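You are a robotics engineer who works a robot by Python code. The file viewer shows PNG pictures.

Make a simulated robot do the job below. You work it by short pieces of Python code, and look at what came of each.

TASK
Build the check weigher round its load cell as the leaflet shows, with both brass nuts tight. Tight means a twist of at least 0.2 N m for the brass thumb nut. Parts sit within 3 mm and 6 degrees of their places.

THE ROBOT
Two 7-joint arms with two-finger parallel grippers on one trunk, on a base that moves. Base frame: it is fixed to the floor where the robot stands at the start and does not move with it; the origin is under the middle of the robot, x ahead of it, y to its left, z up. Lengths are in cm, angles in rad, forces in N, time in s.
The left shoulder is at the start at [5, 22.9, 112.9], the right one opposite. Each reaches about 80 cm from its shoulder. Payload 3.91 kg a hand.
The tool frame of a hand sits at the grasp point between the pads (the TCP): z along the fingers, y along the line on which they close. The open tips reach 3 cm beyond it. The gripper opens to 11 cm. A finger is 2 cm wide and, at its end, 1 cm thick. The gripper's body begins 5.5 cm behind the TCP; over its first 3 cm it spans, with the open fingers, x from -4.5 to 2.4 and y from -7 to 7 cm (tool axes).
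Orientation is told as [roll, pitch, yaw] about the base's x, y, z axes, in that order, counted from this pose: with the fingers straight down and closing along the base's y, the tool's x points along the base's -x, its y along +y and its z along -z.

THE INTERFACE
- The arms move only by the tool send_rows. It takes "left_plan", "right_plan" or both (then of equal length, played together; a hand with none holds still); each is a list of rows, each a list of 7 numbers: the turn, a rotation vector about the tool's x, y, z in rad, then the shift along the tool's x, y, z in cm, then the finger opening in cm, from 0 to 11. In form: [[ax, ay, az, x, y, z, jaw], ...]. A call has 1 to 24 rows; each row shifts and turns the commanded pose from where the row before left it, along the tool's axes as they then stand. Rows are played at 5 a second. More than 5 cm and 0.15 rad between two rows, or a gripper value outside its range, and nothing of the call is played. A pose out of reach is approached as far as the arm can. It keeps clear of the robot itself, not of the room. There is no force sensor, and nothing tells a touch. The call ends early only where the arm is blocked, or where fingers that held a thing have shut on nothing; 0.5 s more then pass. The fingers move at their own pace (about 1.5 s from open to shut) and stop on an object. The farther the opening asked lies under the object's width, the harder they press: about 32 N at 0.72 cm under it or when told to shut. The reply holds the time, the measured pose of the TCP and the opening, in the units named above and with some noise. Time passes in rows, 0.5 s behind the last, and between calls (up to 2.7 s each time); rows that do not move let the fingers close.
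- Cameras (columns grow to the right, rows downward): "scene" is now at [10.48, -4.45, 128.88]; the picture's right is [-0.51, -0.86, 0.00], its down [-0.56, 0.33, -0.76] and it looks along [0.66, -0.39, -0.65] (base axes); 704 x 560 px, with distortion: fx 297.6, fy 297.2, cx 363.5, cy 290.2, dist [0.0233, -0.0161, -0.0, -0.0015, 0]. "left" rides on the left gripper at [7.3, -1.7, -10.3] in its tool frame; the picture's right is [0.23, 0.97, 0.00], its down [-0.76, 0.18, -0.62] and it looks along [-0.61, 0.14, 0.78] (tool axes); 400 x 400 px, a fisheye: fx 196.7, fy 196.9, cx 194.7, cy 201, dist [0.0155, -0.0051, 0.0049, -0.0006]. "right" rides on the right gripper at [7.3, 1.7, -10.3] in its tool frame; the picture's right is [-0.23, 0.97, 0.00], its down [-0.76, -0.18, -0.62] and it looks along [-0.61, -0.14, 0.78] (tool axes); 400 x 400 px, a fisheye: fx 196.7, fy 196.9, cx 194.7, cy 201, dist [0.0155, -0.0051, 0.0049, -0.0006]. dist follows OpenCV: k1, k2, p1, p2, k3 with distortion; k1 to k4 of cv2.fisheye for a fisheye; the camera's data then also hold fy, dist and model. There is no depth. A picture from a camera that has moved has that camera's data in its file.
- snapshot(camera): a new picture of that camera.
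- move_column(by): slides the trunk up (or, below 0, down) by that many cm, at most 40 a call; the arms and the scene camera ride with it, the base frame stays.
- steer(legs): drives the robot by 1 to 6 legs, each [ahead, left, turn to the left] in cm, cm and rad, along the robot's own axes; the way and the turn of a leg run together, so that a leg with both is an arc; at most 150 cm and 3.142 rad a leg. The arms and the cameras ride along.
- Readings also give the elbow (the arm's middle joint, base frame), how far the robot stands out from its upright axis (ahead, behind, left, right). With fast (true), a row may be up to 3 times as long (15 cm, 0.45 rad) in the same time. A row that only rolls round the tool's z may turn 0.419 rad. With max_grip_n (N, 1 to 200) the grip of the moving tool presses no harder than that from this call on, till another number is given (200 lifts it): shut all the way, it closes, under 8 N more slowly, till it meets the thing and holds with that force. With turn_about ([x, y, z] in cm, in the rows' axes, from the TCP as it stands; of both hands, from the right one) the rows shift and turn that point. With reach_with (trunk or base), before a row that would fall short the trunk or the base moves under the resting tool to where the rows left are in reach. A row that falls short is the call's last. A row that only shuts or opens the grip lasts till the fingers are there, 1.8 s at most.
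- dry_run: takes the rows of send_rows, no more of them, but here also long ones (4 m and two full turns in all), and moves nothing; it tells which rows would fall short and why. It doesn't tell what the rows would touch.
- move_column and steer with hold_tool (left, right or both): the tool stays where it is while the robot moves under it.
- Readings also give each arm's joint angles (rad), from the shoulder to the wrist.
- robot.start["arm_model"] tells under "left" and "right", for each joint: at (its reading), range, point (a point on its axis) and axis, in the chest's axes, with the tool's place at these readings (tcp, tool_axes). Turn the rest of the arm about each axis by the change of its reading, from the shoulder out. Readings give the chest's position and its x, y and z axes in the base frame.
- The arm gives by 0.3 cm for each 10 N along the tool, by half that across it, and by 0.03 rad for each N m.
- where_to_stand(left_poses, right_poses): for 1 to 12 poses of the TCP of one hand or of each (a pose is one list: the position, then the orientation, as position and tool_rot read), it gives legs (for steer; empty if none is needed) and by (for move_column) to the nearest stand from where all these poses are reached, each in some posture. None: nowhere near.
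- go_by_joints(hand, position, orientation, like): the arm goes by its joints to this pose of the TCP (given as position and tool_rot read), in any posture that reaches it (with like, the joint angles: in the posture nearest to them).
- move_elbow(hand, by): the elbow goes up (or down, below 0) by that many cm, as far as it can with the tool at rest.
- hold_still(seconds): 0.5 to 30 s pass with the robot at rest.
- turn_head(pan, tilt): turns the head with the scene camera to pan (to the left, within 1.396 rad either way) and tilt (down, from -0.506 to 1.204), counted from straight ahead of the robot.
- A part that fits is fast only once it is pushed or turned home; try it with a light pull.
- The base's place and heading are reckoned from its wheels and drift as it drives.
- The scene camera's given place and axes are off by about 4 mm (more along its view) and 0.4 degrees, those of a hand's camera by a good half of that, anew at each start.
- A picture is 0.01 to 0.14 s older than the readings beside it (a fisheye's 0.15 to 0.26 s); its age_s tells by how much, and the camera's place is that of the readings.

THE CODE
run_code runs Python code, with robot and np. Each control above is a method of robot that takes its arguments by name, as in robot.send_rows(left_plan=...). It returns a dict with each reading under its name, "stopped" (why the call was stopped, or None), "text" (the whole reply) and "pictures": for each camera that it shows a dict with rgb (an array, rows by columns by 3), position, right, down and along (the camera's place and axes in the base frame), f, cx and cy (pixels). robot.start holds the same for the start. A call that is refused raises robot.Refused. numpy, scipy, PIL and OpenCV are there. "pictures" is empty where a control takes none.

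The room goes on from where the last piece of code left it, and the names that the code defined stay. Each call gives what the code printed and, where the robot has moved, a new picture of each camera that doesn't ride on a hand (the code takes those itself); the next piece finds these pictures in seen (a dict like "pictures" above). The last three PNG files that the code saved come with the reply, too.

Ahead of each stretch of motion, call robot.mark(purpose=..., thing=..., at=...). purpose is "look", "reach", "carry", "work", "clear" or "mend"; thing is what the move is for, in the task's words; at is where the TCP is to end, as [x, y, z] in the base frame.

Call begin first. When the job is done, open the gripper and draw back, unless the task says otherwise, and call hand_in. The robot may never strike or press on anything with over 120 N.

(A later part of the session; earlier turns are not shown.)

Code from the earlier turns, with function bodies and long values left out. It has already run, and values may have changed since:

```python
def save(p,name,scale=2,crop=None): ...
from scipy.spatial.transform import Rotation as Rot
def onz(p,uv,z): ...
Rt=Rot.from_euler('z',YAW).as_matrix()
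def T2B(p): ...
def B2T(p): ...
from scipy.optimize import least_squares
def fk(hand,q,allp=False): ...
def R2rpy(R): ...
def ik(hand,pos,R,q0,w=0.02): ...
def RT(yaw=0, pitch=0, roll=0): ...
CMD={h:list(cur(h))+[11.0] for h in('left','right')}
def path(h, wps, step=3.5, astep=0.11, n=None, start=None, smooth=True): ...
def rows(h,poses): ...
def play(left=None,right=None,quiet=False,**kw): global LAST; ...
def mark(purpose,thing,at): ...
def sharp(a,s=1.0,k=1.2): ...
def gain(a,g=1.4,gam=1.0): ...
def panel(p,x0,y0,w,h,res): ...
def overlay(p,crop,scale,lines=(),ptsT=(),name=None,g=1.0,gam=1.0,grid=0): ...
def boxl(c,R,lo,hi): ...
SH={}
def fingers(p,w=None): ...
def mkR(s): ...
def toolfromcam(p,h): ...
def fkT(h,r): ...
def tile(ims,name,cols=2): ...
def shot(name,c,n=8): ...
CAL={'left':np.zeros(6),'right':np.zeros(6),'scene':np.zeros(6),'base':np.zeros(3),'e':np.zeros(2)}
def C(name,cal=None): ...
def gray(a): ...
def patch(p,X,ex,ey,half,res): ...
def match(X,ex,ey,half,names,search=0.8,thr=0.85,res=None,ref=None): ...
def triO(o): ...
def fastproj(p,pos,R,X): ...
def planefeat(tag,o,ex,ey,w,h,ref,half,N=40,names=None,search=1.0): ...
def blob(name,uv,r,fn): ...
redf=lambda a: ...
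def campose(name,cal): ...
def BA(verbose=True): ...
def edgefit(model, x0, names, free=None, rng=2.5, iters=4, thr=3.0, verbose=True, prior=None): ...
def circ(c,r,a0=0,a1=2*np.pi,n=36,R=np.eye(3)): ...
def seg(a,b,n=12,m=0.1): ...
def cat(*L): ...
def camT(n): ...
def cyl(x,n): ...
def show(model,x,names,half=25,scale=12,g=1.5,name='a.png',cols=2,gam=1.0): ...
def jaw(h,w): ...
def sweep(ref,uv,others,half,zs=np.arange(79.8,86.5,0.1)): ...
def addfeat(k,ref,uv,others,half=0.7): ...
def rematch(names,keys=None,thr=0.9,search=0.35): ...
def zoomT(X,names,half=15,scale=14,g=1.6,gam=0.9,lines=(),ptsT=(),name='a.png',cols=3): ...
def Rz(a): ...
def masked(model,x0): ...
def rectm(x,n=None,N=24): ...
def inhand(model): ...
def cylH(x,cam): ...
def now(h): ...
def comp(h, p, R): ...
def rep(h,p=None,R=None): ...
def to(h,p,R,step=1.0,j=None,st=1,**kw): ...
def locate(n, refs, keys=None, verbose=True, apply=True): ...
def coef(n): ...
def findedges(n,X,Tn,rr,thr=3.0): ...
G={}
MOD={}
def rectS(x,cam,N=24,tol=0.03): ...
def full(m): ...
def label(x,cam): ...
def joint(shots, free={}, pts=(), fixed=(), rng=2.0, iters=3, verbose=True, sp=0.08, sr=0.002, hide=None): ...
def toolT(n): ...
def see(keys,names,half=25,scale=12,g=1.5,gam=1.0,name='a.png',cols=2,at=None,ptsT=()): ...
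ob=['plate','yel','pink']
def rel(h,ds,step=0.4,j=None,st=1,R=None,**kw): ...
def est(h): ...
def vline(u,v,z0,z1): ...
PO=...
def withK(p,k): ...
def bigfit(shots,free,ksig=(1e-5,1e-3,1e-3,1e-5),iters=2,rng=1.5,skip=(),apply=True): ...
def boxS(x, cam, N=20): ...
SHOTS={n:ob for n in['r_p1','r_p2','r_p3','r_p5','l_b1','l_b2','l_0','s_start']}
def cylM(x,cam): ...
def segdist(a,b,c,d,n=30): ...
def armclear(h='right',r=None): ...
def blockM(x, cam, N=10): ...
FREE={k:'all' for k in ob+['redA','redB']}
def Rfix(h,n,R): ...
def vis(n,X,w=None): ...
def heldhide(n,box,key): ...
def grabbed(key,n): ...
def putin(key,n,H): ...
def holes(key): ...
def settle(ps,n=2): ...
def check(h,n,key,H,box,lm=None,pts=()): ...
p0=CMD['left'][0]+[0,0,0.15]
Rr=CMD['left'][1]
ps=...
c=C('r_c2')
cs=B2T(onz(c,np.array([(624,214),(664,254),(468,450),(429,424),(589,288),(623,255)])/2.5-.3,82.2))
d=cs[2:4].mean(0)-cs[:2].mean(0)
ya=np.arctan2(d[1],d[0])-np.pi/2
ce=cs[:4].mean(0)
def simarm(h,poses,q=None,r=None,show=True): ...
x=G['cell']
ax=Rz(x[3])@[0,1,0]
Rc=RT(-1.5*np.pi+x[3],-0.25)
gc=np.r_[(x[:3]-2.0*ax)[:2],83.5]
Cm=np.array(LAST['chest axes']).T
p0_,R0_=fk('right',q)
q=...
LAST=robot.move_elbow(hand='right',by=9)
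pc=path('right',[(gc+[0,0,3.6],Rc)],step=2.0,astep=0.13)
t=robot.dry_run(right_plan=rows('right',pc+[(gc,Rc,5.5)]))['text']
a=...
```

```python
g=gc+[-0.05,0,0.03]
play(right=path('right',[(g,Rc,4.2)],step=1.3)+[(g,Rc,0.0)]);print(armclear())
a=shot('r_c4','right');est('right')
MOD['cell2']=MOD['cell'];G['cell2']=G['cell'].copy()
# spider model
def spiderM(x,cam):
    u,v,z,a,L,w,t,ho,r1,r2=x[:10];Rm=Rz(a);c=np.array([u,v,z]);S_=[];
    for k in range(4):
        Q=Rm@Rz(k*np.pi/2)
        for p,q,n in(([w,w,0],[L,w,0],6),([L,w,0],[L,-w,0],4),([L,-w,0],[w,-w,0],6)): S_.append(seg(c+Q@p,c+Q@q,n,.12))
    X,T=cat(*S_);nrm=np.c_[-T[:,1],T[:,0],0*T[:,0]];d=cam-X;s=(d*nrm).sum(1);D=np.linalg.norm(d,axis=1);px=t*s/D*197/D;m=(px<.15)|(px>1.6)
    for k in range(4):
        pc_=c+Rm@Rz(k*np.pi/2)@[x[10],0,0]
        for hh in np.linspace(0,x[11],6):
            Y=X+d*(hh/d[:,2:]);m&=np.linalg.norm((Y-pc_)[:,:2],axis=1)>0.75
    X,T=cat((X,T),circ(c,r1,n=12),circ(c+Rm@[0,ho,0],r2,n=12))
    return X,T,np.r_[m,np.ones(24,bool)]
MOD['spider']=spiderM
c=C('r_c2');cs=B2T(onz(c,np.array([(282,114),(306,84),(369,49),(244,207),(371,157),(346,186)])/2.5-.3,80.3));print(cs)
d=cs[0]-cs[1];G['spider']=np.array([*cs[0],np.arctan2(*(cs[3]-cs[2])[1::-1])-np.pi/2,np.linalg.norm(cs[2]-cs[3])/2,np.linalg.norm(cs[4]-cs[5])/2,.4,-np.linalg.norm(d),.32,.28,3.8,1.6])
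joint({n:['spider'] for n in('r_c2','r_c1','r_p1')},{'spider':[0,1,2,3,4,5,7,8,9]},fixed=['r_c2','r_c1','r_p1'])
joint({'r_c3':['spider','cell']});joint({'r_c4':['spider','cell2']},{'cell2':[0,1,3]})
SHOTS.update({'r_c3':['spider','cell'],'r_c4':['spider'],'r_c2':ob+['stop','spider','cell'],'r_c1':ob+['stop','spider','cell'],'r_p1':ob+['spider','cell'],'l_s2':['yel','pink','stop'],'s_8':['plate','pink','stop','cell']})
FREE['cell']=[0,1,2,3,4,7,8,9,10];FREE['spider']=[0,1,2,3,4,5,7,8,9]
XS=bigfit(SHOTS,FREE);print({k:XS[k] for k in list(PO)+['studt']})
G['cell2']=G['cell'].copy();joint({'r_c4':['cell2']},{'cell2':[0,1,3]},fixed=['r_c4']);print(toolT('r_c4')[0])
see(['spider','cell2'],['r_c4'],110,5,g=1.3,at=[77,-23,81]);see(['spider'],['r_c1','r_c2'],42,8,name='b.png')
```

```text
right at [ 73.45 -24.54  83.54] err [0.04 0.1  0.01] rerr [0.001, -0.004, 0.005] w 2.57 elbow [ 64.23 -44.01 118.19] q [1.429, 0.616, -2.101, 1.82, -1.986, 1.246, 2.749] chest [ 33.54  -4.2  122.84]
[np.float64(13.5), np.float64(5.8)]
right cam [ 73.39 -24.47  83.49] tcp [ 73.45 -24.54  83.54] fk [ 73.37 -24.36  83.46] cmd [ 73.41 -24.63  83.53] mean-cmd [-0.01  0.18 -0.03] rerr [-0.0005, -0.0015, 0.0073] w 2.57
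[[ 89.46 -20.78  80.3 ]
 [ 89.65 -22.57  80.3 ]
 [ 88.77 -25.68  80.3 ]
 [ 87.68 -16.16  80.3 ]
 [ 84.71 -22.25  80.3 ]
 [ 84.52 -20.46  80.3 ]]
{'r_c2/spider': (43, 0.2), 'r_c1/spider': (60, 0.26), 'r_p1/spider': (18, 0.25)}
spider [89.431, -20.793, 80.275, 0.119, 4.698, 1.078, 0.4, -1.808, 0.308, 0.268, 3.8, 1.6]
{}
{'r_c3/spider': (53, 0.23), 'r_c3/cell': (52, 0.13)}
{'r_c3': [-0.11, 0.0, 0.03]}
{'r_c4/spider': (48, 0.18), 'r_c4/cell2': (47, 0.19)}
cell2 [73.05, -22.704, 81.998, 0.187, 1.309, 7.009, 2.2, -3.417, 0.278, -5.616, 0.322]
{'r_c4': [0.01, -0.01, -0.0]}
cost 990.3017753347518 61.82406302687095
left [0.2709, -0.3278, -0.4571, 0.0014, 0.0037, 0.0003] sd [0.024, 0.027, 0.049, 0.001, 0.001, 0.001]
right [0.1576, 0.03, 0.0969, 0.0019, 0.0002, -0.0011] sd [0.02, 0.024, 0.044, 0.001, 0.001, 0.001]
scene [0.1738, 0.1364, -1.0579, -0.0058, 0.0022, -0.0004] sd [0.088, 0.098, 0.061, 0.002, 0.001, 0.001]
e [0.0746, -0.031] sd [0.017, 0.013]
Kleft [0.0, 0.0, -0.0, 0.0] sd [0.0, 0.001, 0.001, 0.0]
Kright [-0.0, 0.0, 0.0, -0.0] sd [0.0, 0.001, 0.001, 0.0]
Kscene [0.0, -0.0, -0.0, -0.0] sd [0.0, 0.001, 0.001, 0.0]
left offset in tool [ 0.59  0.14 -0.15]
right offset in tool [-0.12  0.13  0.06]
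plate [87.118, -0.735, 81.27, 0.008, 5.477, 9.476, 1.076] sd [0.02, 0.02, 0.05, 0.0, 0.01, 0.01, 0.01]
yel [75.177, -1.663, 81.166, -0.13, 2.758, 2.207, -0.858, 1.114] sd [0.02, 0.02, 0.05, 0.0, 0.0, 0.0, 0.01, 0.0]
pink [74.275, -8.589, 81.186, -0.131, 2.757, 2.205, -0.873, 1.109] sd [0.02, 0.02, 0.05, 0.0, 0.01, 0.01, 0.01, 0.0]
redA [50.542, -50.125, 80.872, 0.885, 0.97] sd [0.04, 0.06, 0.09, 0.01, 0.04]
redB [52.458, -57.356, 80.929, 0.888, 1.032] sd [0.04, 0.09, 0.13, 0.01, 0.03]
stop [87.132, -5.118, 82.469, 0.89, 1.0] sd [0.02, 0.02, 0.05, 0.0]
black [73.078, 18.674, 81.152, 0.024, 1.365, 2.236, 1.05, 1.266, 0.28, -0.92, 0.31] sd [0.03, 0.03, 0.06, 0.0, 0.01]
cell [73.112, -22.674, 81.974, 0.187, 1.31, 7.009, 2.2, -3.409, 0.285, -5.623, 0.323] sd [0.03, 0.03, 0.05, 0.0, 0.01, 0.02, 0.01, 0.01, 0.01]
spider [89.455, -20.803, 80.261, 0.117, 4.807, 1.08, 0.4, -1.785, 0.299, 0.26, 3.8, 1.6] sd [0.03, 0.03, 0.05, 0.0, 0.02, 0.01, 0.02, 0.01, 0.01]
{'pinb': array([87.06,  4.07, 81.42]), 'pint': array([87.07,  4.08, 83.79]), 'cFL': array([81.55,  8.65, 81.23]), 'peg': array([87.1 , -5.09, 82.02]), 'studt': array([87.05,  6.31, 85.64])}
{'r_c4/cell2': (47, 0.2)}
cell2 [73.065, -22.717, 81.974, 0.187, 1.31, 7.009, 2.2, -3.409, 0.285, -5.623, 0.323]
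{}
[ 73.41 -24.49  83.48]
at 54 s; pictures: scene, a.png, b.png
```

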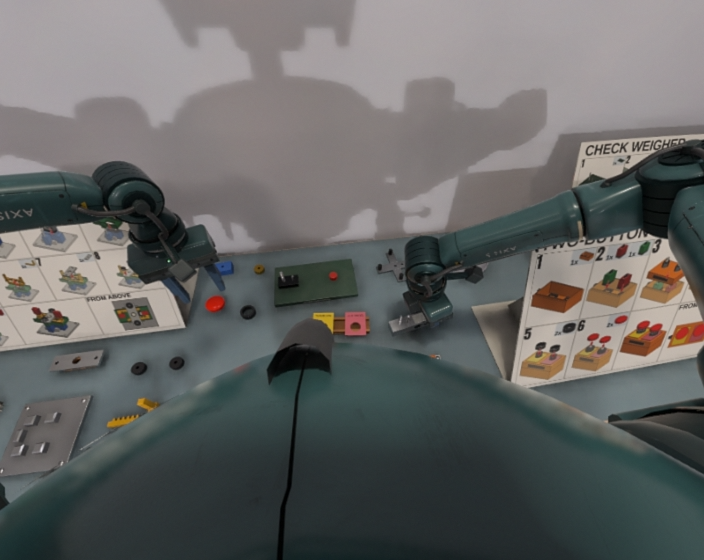

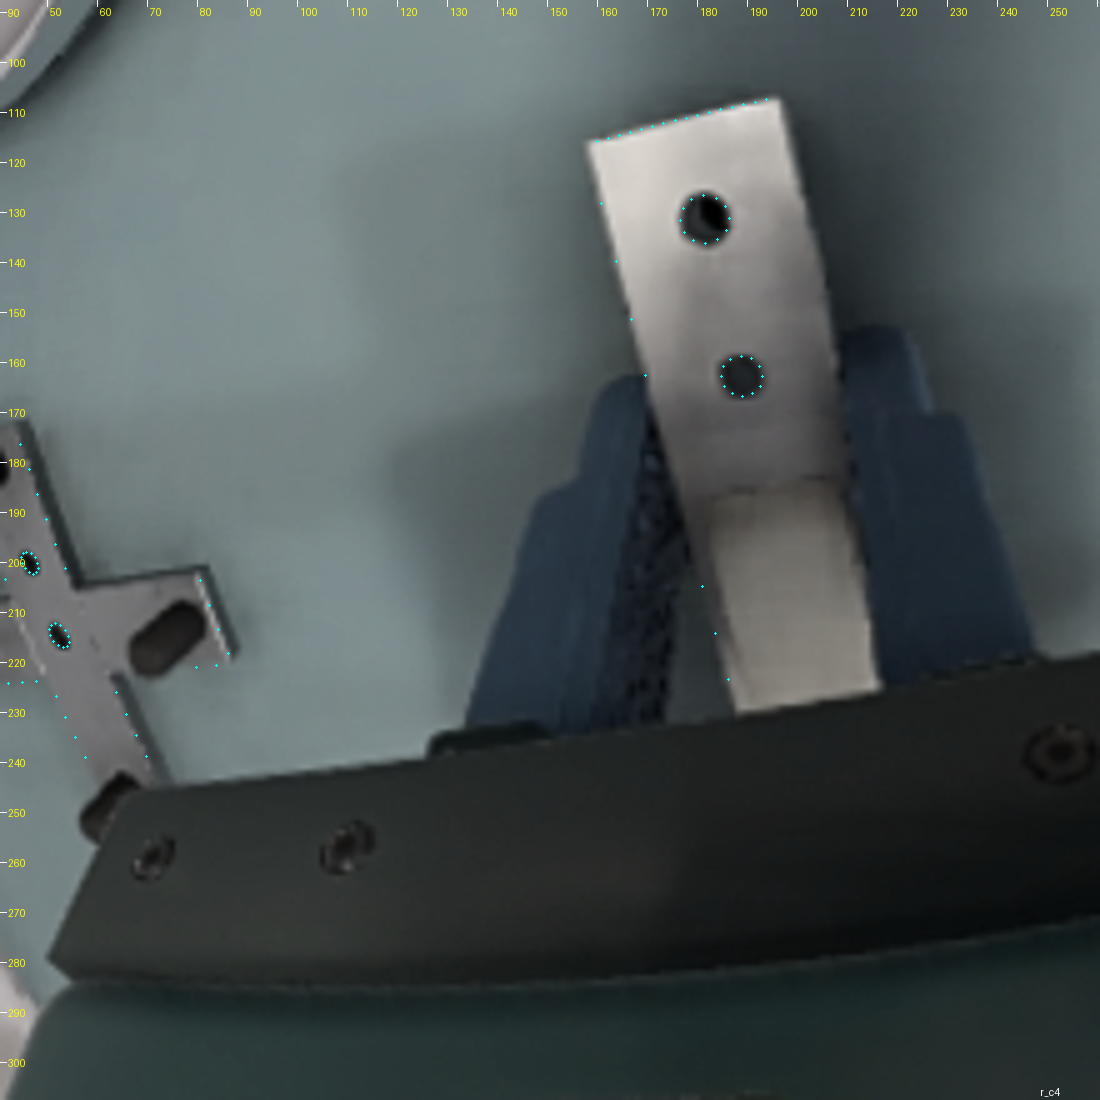

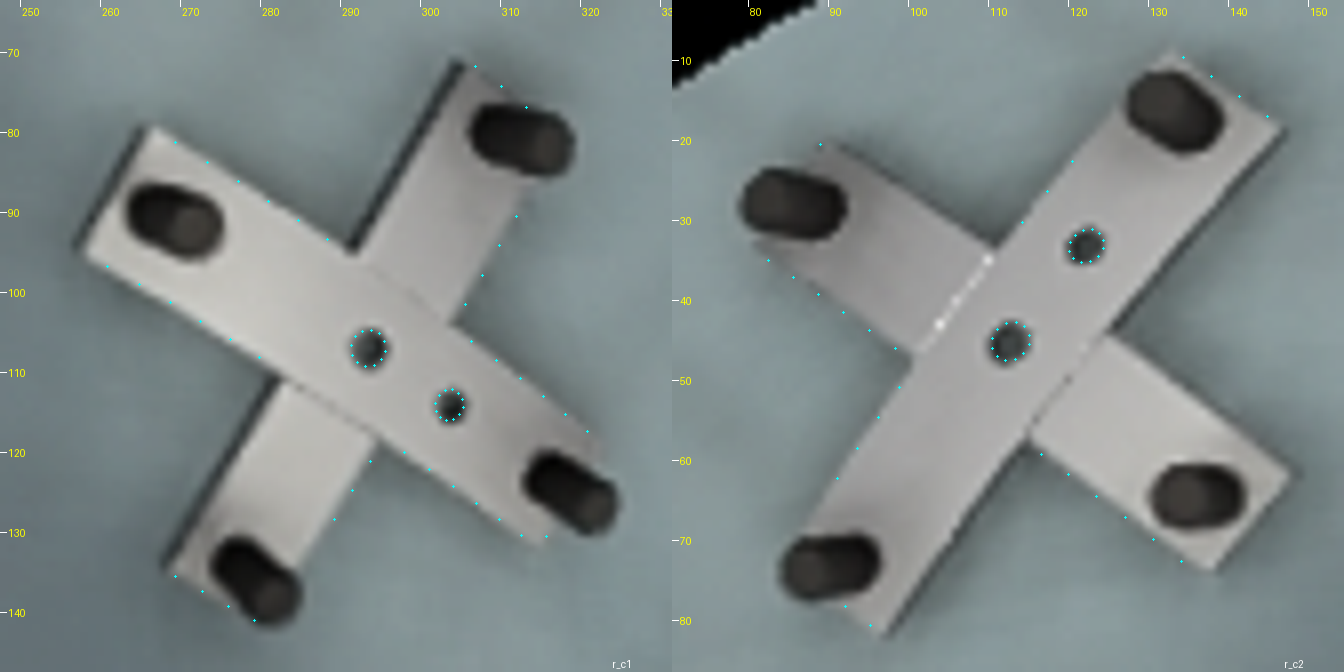

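```python
HC=grabbed('cell2','r_c4');print(HC)
STUD=np.array([87.05,6.30,81.4]);PIN=np.array([87.07,4.09,81.4])
Pp,R=toolT('r_c4');dya=(np.pi+0.008)-G['cell2'][3];Rf=Rz(dya)@R
hs=Rz(dya)@(holes('cell2')[1]-Pp);tf=np.r_[STUD[:2],89.0]-hs;print(tf,R2rpy(Rf).tolist())
Rcm=CMD['right'][1]
pc=path('right',[(g+[0,0.5,4.5],Rcm),(g+[1,4,8],Rz(0.6)@Rcm),([79,-11,92.5],Rz(1.6)@Rcm),([85.5,-1,92],Rz(2.6)@Rcm),(tf,Rf)],astep=0.145,step=2.5);print(len(pc));simarm('right',pc)
t=robot.dry_run(right_plan=rows('right',pc[1::2]+[pc[-1],(tf-[0,0,4.5],Rf,0)]))['text'];print(t)
if 'every row' in t:
    mark('carry','load cell',tf-[0,0,4.4])
    play(right=settle(pc,3));est('right')
    check('right','r_s1','cell2',HC,[190,170,36,70])
    see(['cell2']+ob,['r_s1'],190,3,g=1.3,at=tf-[0,0,2])
    b=shot('l_n1b','left');zoomT([87,5,85],['l_n1b'],60,7,g=1.4,name='b.png')
```

```text
(array([-2.12,  0.01,  1.01]), np.float64(-1.5744455070829722))
[87.07  2.48 90.5 ] [-0.0008383895058502455, 0.25085715045449875, -1.5591471465068212]
23
q [ 1.41 -0.02 -1.82  0.92 -1.39  1.08 -0.69] maxerr 0.0 min clear [14.8  7.1]
every row is in reach
right at [86.98  2.59 90.49] err [-0.08  0.11 -0.01] rerr [0.004, -0.006, -0.001] w 2.57 elbow [ 68.9  -24.68 117.82] q [1.417, -0.023, -1.833, 0.927, -1.377, 1.068, -0.686] chest [ 33.68  -4.28 122.93]
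right cam [86.95  2.51 90.66] tcp [86.98  2.59 90.49] fk [87.16  2.52 90.51] cmd [87.07  2.48 90.5 ] mean-cmd [-0.03  0.06  0.05] rerr [0.0046, -0.0057, 0.0006] w 2.57
r_s1 tool [87.1   2.55 90.59] [0.006, 0.256, -1.555] tool-cmd [0.03 0.07 0.08] holes [array([87.1 ,  4.16, 89.08]), array([87.07,  6.37, 89.08])] inhand (array([-2.12, -0.  ,  1.01]), np.float64(-1.5753947095789878))
at 60 s; pictures: scene, a.png, b.png
```

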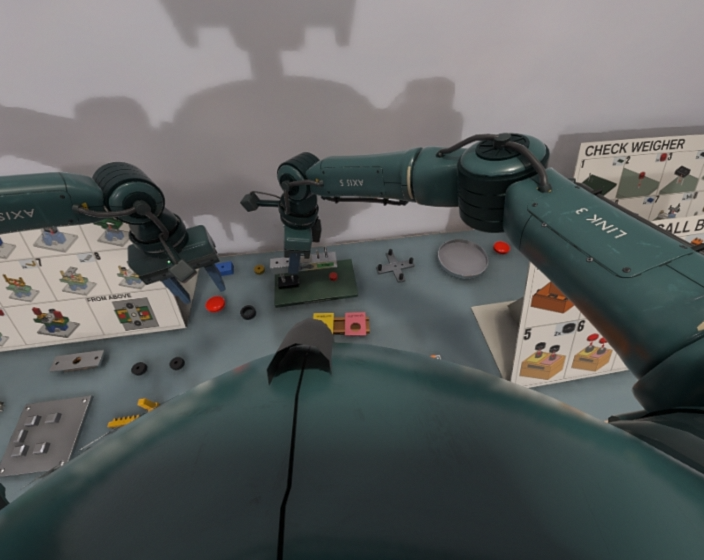

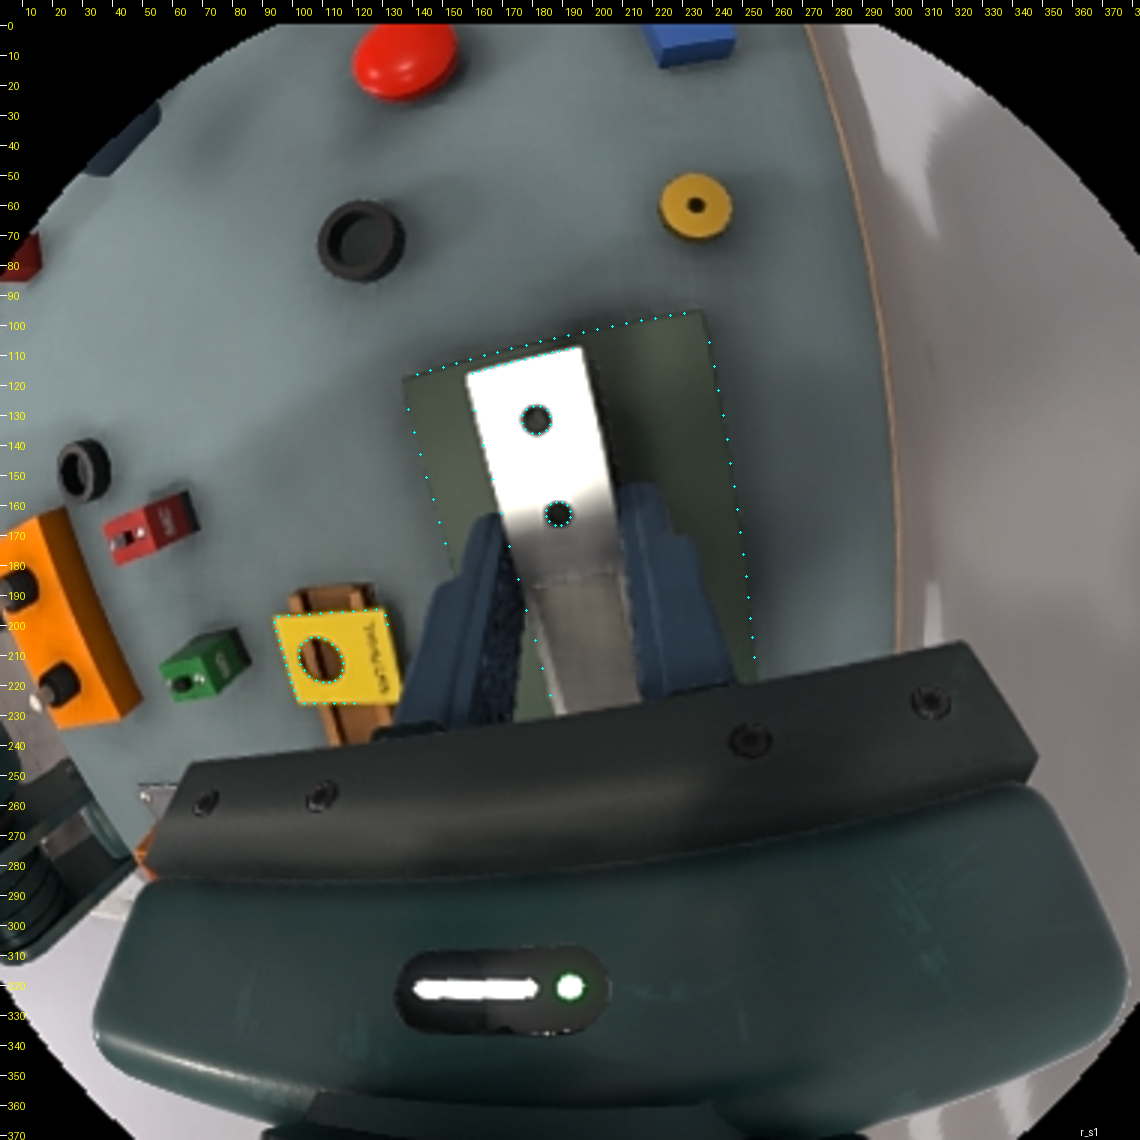

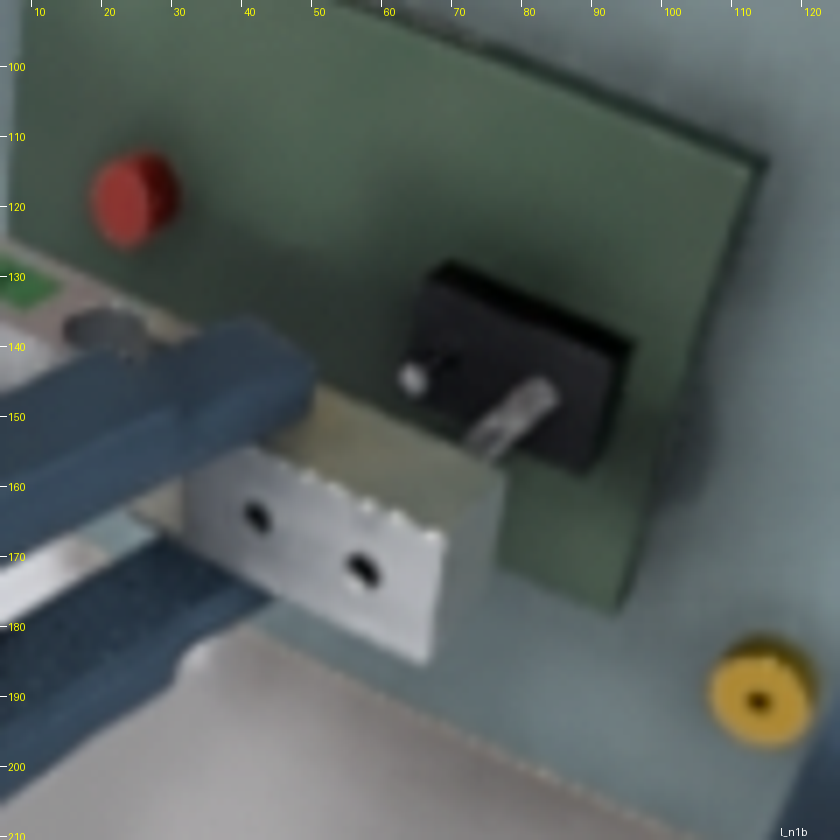

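```python
rel('right',[[-0.02,-0.07,-0.9],[0,0,-0.95]],step=0.35,st=2)
check('right','r_s2','cell2',HC,[190,170,36,70])
b=shot('l_n1b','left');CAL['@l_n1b']=CAL['@l_n1']
see(['cell2'],['r_s2','l_n1b'],40,8,g=1.3,at=[87,5,86.5])
```

```text
right cam [87.01  2.49 88.61] tcp [86.94  2.52 88.5 ] fk [87.06  2.53 88.5 ] cmd [87.05  2.41 88.65] mean-cmd [-0.04  0.1  -0.11] rerr [0.0037, -0.0067, 0.0002] w 2.57
r_s2 tool [87.01  2.45 88.58] [0.006, 0.254, -1.557] tool-cmd [-0.04  0.03 -0.08] holes [array([87.01,  4.05, 87.07]), array([86.99,  6.27, 87.07])] inhand (array([-2.12,  0.  ,  1.01]), np.float64(-1.5754342216663346))
at 62 s; pictures: scene, a.png
```

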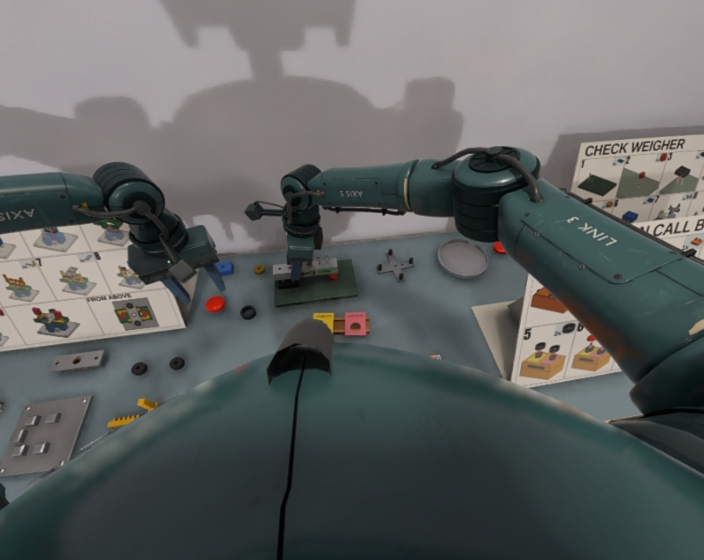

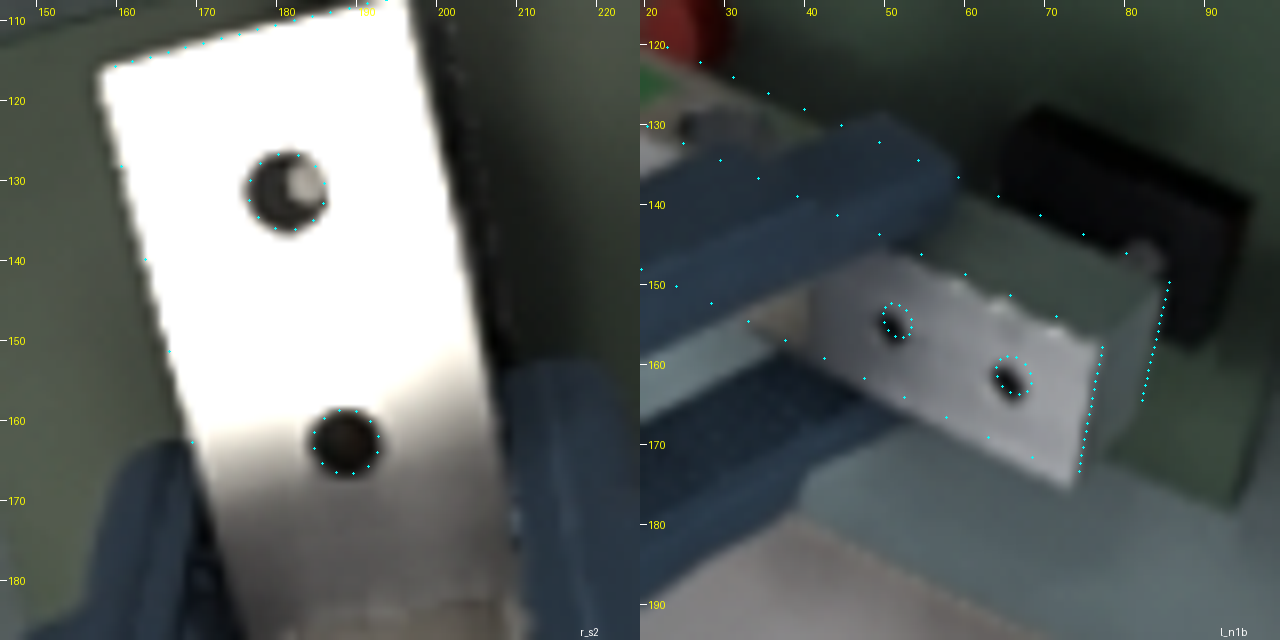

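```python
rel('right',[[0.03,0.01,-0.7],[0,0,-1.0]],step=0.4,st=2)
check('right','r_s3','cell2',HC,[190,170,36,70])
if toolT('r_s3')[0][2]-CMD['right'][0][2]<0.12:
    rel('right',[[0,0,-0.85]],step=0.3,st=2)
    check('right','r_s4','cell2',HC,[190,170,36,70])
b=shot('l_n1b','left')
see(['cell2'],['r_s4' if 'r_s4' in SH else 'r_s3','l_n1b'],40,8,g=1.3,at=[87,5,84.5])
```

```text
right cam [87.05  2.48 86.91] tcp [87.02  2.62 86.91] fk [87.08  2.58 86.89] cmd [87.08  2.42 86.95] mean-cmd [-0.03  0.14 -0.05] rerr [0.0019, -0.0071, -0.0007] w 2.57
r_s3 tool [87.04  2.48 86.87] [0.007, 0.252, -1.558] tool-cmd [-0.04  0.06 -0.09] holes [array([87.05,  4.09, 85.36]), array([87.04,  6.3 , 85.36])] inhand (array([-2.12, -0.  ,  1.01]), np.float64(-1.5791681126369455))
right cam [86.94  2.47 86.16] tcp [86.89  2.49 86.21] fk [87.15  2.44 86.2 ] cmd [87.08  2.42 86.1 ] mean-cmd [-0.08  0.05  0.09] rerr [0.0039, -0.006, 0.0001] w 2.57
r_s4 tool [87.01  2.49 86.15] [0.006, 0.255, -1.557] tool-cmd [-0.06  0.07  0.05] holes [array([87.02,  4.1 , 84.64]), array([87.  ,  6.31, 84.64])] inhand (array([-2.12,  0.  ,  1.01]), np.float64(-1.5776677131395205))
at 64 s; pictures: scene, a.png
```

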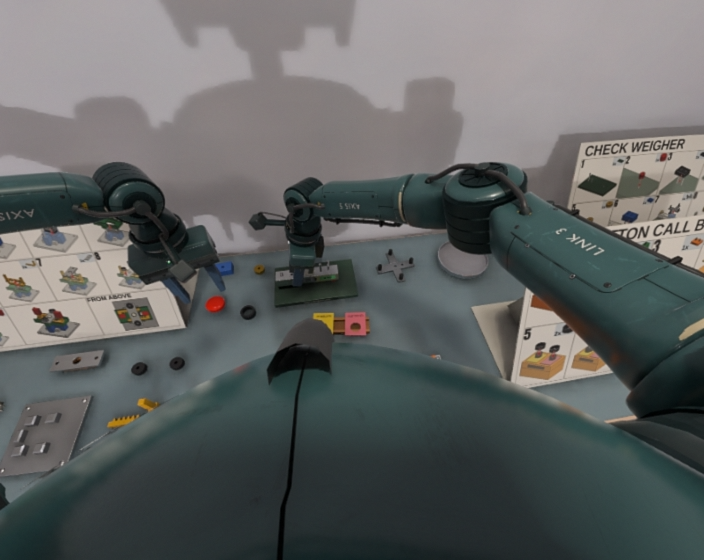

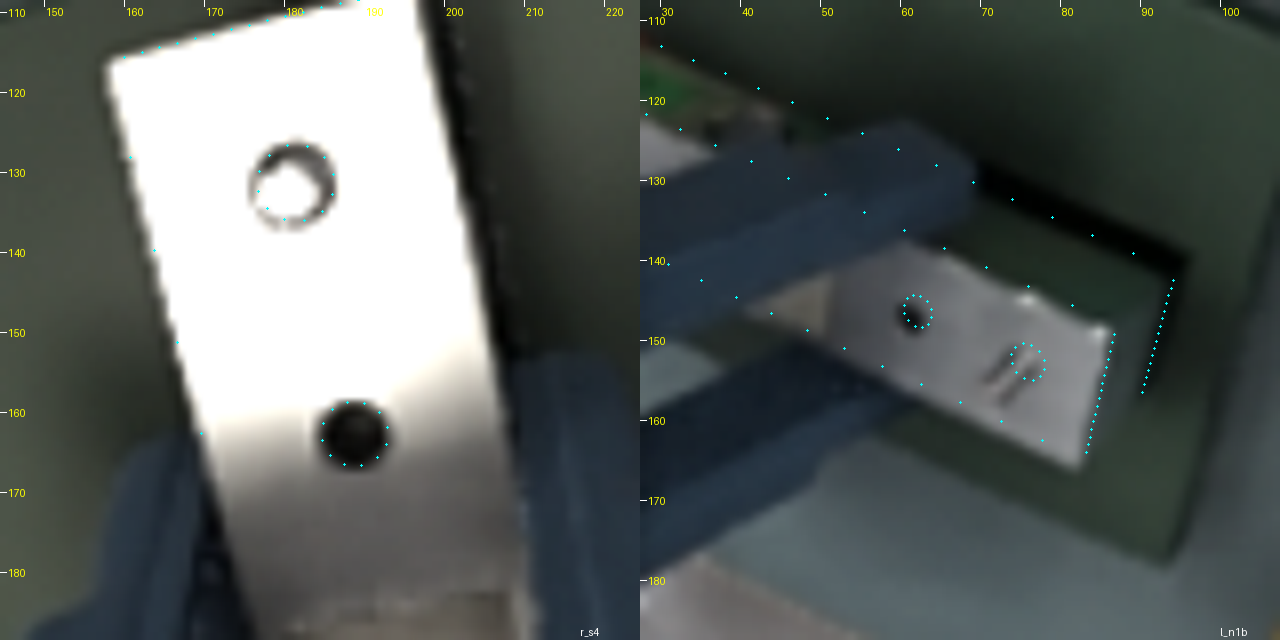

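```python
rel('right',[[0,0,-0.25]],step=0.3,st=1)
check('right','r_s5','cell2',HC,[190,170,36,70])
if toolT('r_s5')[0][2]>86.02:
    mark('clear','load cell',[83,-20.5,95])
    p0=CMD['right'][0]+[0,0,0.3];Rr=CMD['right'][1]
    ps=[(p0,Rr,0),(p0,Rr,5.0)]+path('right',[(p0+[0,-1,6],Rr,6.0),([85,-9,95],RT(-1.0,-0.1),8),([83,-20.5,95],RT(-0.2),10.5)],step=3,astep=.13,start=(p0,Rr,5.0))
    simarm('right',ps);t=robot.dry_run(right_plan=rows('right',ps))['text'];print(t)
    if 'every row' in t:
        play(right=settle(ps));print(armclear())
        a=shot('r_x1','right');b=shot('l_n1c','left');s=shot('s_9','scene');save(a,'a.png',2);zoomT([87,2,85],['l_n1c','s_9'],55,6,g=1.4,name='b.png')
```

```text
right cam [86.93  2.53 86.2 ] tcp [86.9   2.48 86.21] fk [87.01  2.57 86.1 ] cmd [87.08  2.42 85.85] mean-cmd [-0.13  0.11  0.32] rerr [0.005, -0.0038, 0.0017] w 2.57
r_s5 tool [87.03  2.48 86.16] [0.004, 0.255, -1.557] tool-cmd [-0.05  0.06  0.3 ] holes [array([87.03,  4.09, 84.64]), array([87.01,  6.3 , 84.64])] inhand (array([-2.12,  0.  ,  1.01]), np.float64(-1.5771817691517205))
q [ 1.62  0.59 -1.92  1.58 -1.53  1.25 -1.97] maxerr 0.0 min clear [15.2 13.5]
every row is in reach
right at [ 82.94 -20.36  94.95] err [-0.06  0.14 -0.05] rerr [-0.005, -0.004, 0.005] w 10.52 elbow [ 65.23 -43.   123.45] q [1.621, 0.585, -1.923, 1.581, -1.536, 1.246, -1.963] chest [ 33.55  -4.36 122.72]
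[np.float64(18.0), np.float64(13.4)]
at 69 s; pictures: scene, a.png, b.png
```

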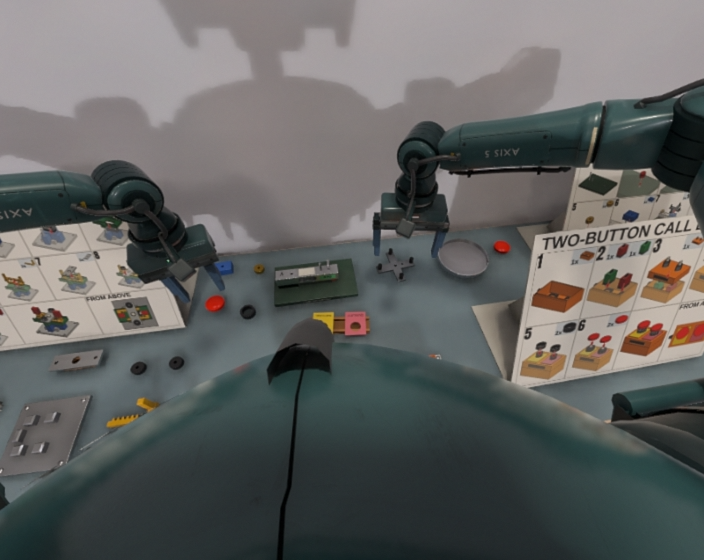

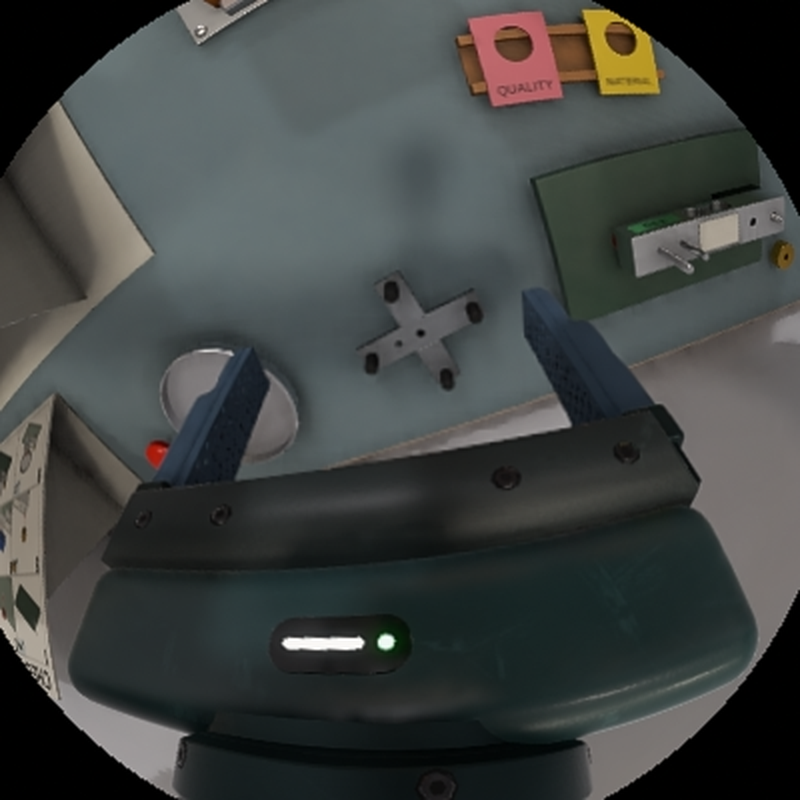

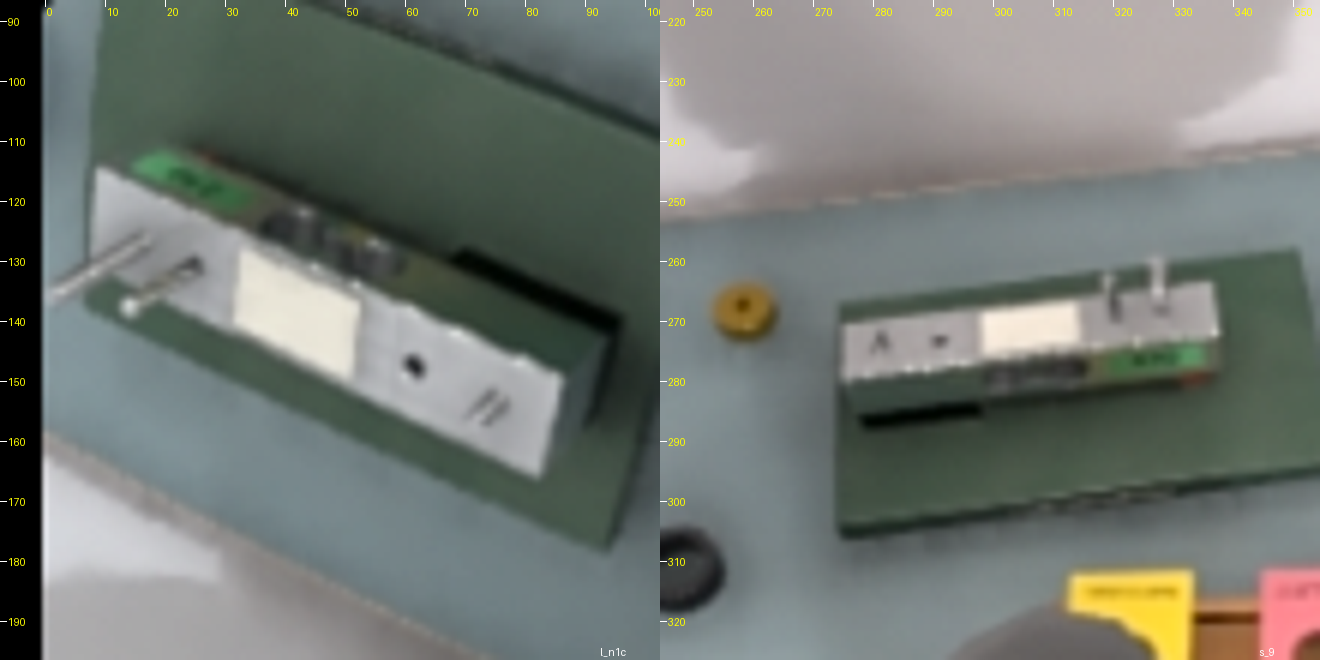

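```python
MOD['cell3']=MOD['cell'];G['cell3']=G['cell2'].copy();G['cell3'][6]=2.1
def occl(n,X,boxes):
    o=camT(n);hid=np.zeros(len(X),bool)
    for lo,hi in boxes:
        d=X-o;t1=(np.array(lo)-o)/d;t2=(np.array(hi)-o)/d;a=np.minimum(t1,t2).max(1);b=np.maximum(t1,t2).min(1);hid|=(a<b)&(a<1)&(b>0)
    return hid
BOXES=[([85.5,-6.7,81.4],[88.7,8.0,85])]
hidp=lambda n,k,X: occl(n,X,BOXES) if k in ob else np.zeros(len(X),bool)
joint({'r_x1':ob+['spider','cell3'],'l_n1c':ob+['cell3'],'s_9':['plate','pink','cell3']},{'cell3':[0,1,2,3]},hide=hidp);print(holes('cell3'))
def nutM(x,cam):
    X,T=cylM(x,cam);d=cam-x[:3];px=x[4]*np.hypot(*d[:2])/(d@d)*197;H=circ(x[:3],x[5],n=12)
    m=np.r_[np.ones(24,bool),np.full(10,px>1.5),np.ones(12,bool)]
    if px<1.5: m[:24]=((X[:24]-x[:3])@d<0.3*np.hypot(*d[:2]))|(px<.3)
    return np.vstack([X,H[0]]),np.vstack([T,H[1]]),m
MOD['nut1']=nutM
X,e=triO({'r_s1':(234.7,60),'l_s1':(202.5,204.5),'l_b1':(104.5,43.3),'l_n1':(113.8,190.7)});print(X,e)
G['nut1']=np.r_[X,1.28,1.0,.27];nm=['r_s1','l_s1','l_b1','l_n1','s_9']
joint({n:['nut1'] for n in nm},{'nut1':'all'},fixed=nm,hide=heldhide('l_s1',[190,175,35,22],''))
X1,e=triO({'l_b1':(74.3,83.7),'l_n1':(158.2,218.3),'s_1':(222.2,266.4)});X2,e2=triO({'l_b1':(71.3,92.7),'l_n1':(168.2,221.8),'s_1':(214.4,267.6)});print(X1,e,X2,e2)
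MOD['blue']=blockM;d=X2-X1;G['blue']=np.r_[X1-0.1*d,np.arctan2(d[1],d[0])-np.pi/2,1.4,2.45,1.7,1.98,.27,0.18,.3]
nm=['l_b1','l_n1','l_s2','s_9','r_s1']
joint({n:['blue'] for n in nm},{'blue':'all'},fixed=nm,rng=3,iters=4)
see(['blue'],nm[:4],24,12,g=1.4);see(['nut1'],['r_s1','l_s1','l_b1','l_n1'],16,12,g=1.4,name='b.png',cols=4)
```

```text
{'r_x1/plate': (36, 0.2), 'r_x1/yel': (26, 0.18), 'r_x1/pink': (60, 0.22), 'r_x1/spider': (42, 0.27), 'r_x1/cell3': (86, 0.17), 'l_n1c/plate': (50, 0.12), 'l_n1c/yel': (44, 0.11), 'l_n1c/cell3': (113, 0.19), 's_9/plate': (91, 0.18), 's_9/pink': (56, 0.12), 's_9/cell3': (101, 0.17)}
cell3 [87.036, 0.692, 84.726, -3.137, 1.31, 7.009, 2.1, -3.409, 0.285, -5.623, 0.323]
{'r_x1': [-0.04, 0.02, -0.0], 'l_n1c': [-0.01, 0.06, 0.06], 's_9': [-0.01, -0.01, 0.0]}
[array([87.02,  4.1 , 84.73]), array([87.01,  6.31, 84.73])]
[92.99 12.58 81.28] [array([-0.6,  0.3]), array([0.1, 0.5]), array([-0.1, -0.7]), array([ 0.6, -0.2])]
{'r_s1/nut1': (36, 0.1), 'l_s1/nut1': (36, 0.18), 'l_b1/nut1': (36, 0.13), 'l_n1/nut1': (7, 0.23), 's_9/nut1': (35, 0.22)}
nut1 [93.139, 12.698, 80.923, 1.223, -0.002, 0.282]
{}
[94.27 21.07 81.8 ] [array([ 0.4, -0.5]), array([0.3, 0.2]), array([-0.2, -0.1])] [94.09 22.82 81.85] [array([ 0.2, -0.3]), array([0.2, 0.2]), array([-0.2, -0. ])]
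{'l_b1/blue': (64, 0.27), 'l_n1/blue': (52, 0.36), 'l_s2/blue': (79, 0.25), 's_9/blue': (41, 0.24), 'r_s1/blue': (24, 0.13)}
blue [94.448, 21.546, 81.503, 0.096, 1.416, 2.41, 1.64, 1.028, 0.0, -0.076, 0.0]
{}
at 69 s; pictures: a.png, b.png
```

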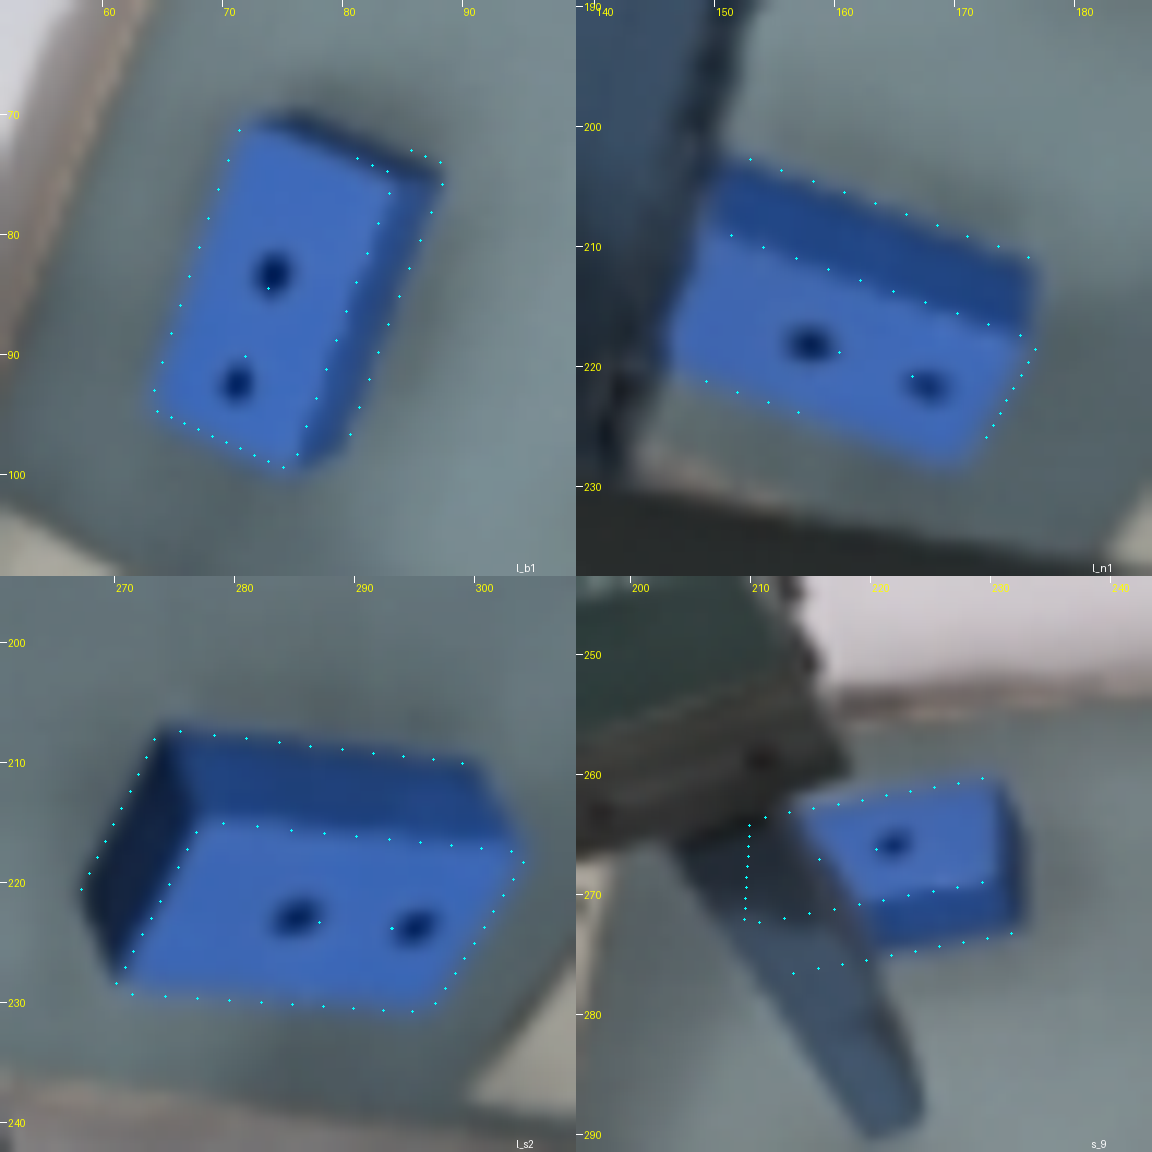

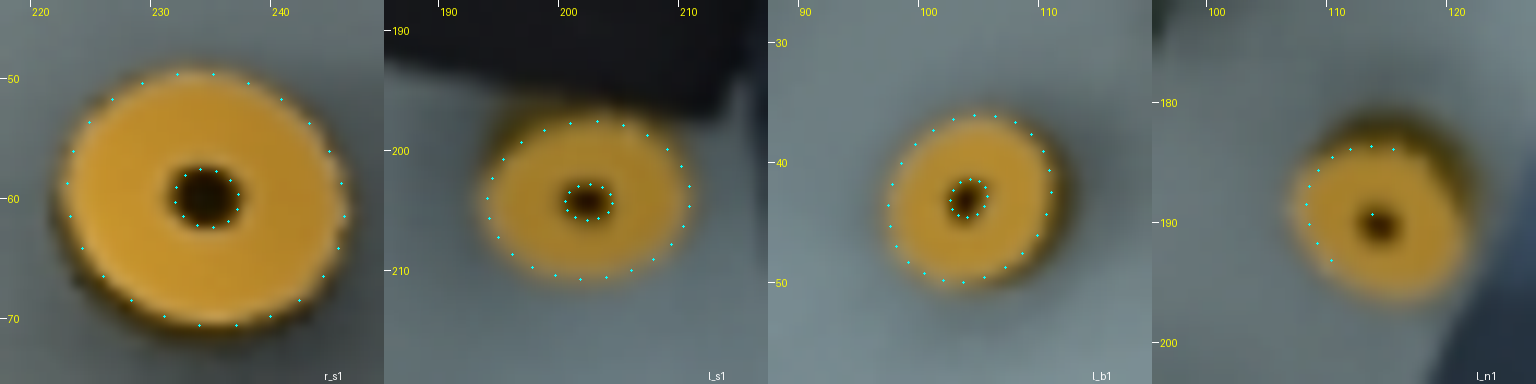

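```python
G['nut1'][4]=1.0;G['blue'][7:]=[1.38,.26,-0.42,.3]
gn=np.array([93.14,12.70,83.25]);Rn=RT(0.1)
pl=path('left',[([88,14.5,91],RT(0.2),4.6),(gn+[0,0,2.6],Rn,4.4)],step=2.6);simarm('left',pl)
t=robot.dry_run(left_plan=rows('left',pl+[(gn,Rn,4.4)]))['text'];print(t)
if 'every row' in t:
    mark('reach','brass thumb nut',gn)
    play(left=settle(pl,3));est('left');a=shot('l_n2','left')
    joint({'l_n2':['plate','cell3','nut1','blue','yel']},hide=hidp)
    Pp,R=toolT('l_n2');print(Pp,Pp-CMD['left'][0],R2rpy(R).tolist())
    see(['plate','cell3','nut1','blue','yel'],['l_n2'],150,4,g=1.3,at=gn-[2,0,2])
```

```text
q [ 1.39  0.27 -1.93  0.81 -1.41  1.16 -2.51] maxerr 0.0 min clear [27.2 13.4]
every row is in reach
left at [93.19 12.74 85.57] err [ 0.05  0.04 -0.28] rerr [-0.006, 0.001, 0.005] w 4.49 elbow [ 68.24  24.54 116.8 ] q [1.379, 0.265, -1.932, 0.782, -1.4, 1.148, -2.52] chest [ 33.55  -4.26 123.  ]
left cam [93.26 12.73 85.56] tcp [93.19 12.74 85.57] fk [93.23 12.78 85.58] cmd [93.14 12.7  85.85] mean-cmd [ 0.08  0.05 -0.28] rerr [-0.0052, 0.0008, 0.0042] w 4.49
{'l_n2/plate': (21, 0.1), 'l_n2/cell3': (65, 0.28), 'l_n2/nut1': (46, 0.32), 'l_n2/blue': (66, 0.18)}
{'l_n2': [-0.12, 0.01, 0.03]}
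[93.12 12.75 85.58] [-0.02  0.05 -0.27] [-0.004024571086152333, 0.003355013855433686, 0.1035160380312316]
at 71 s; pictures: scene, a.png
```

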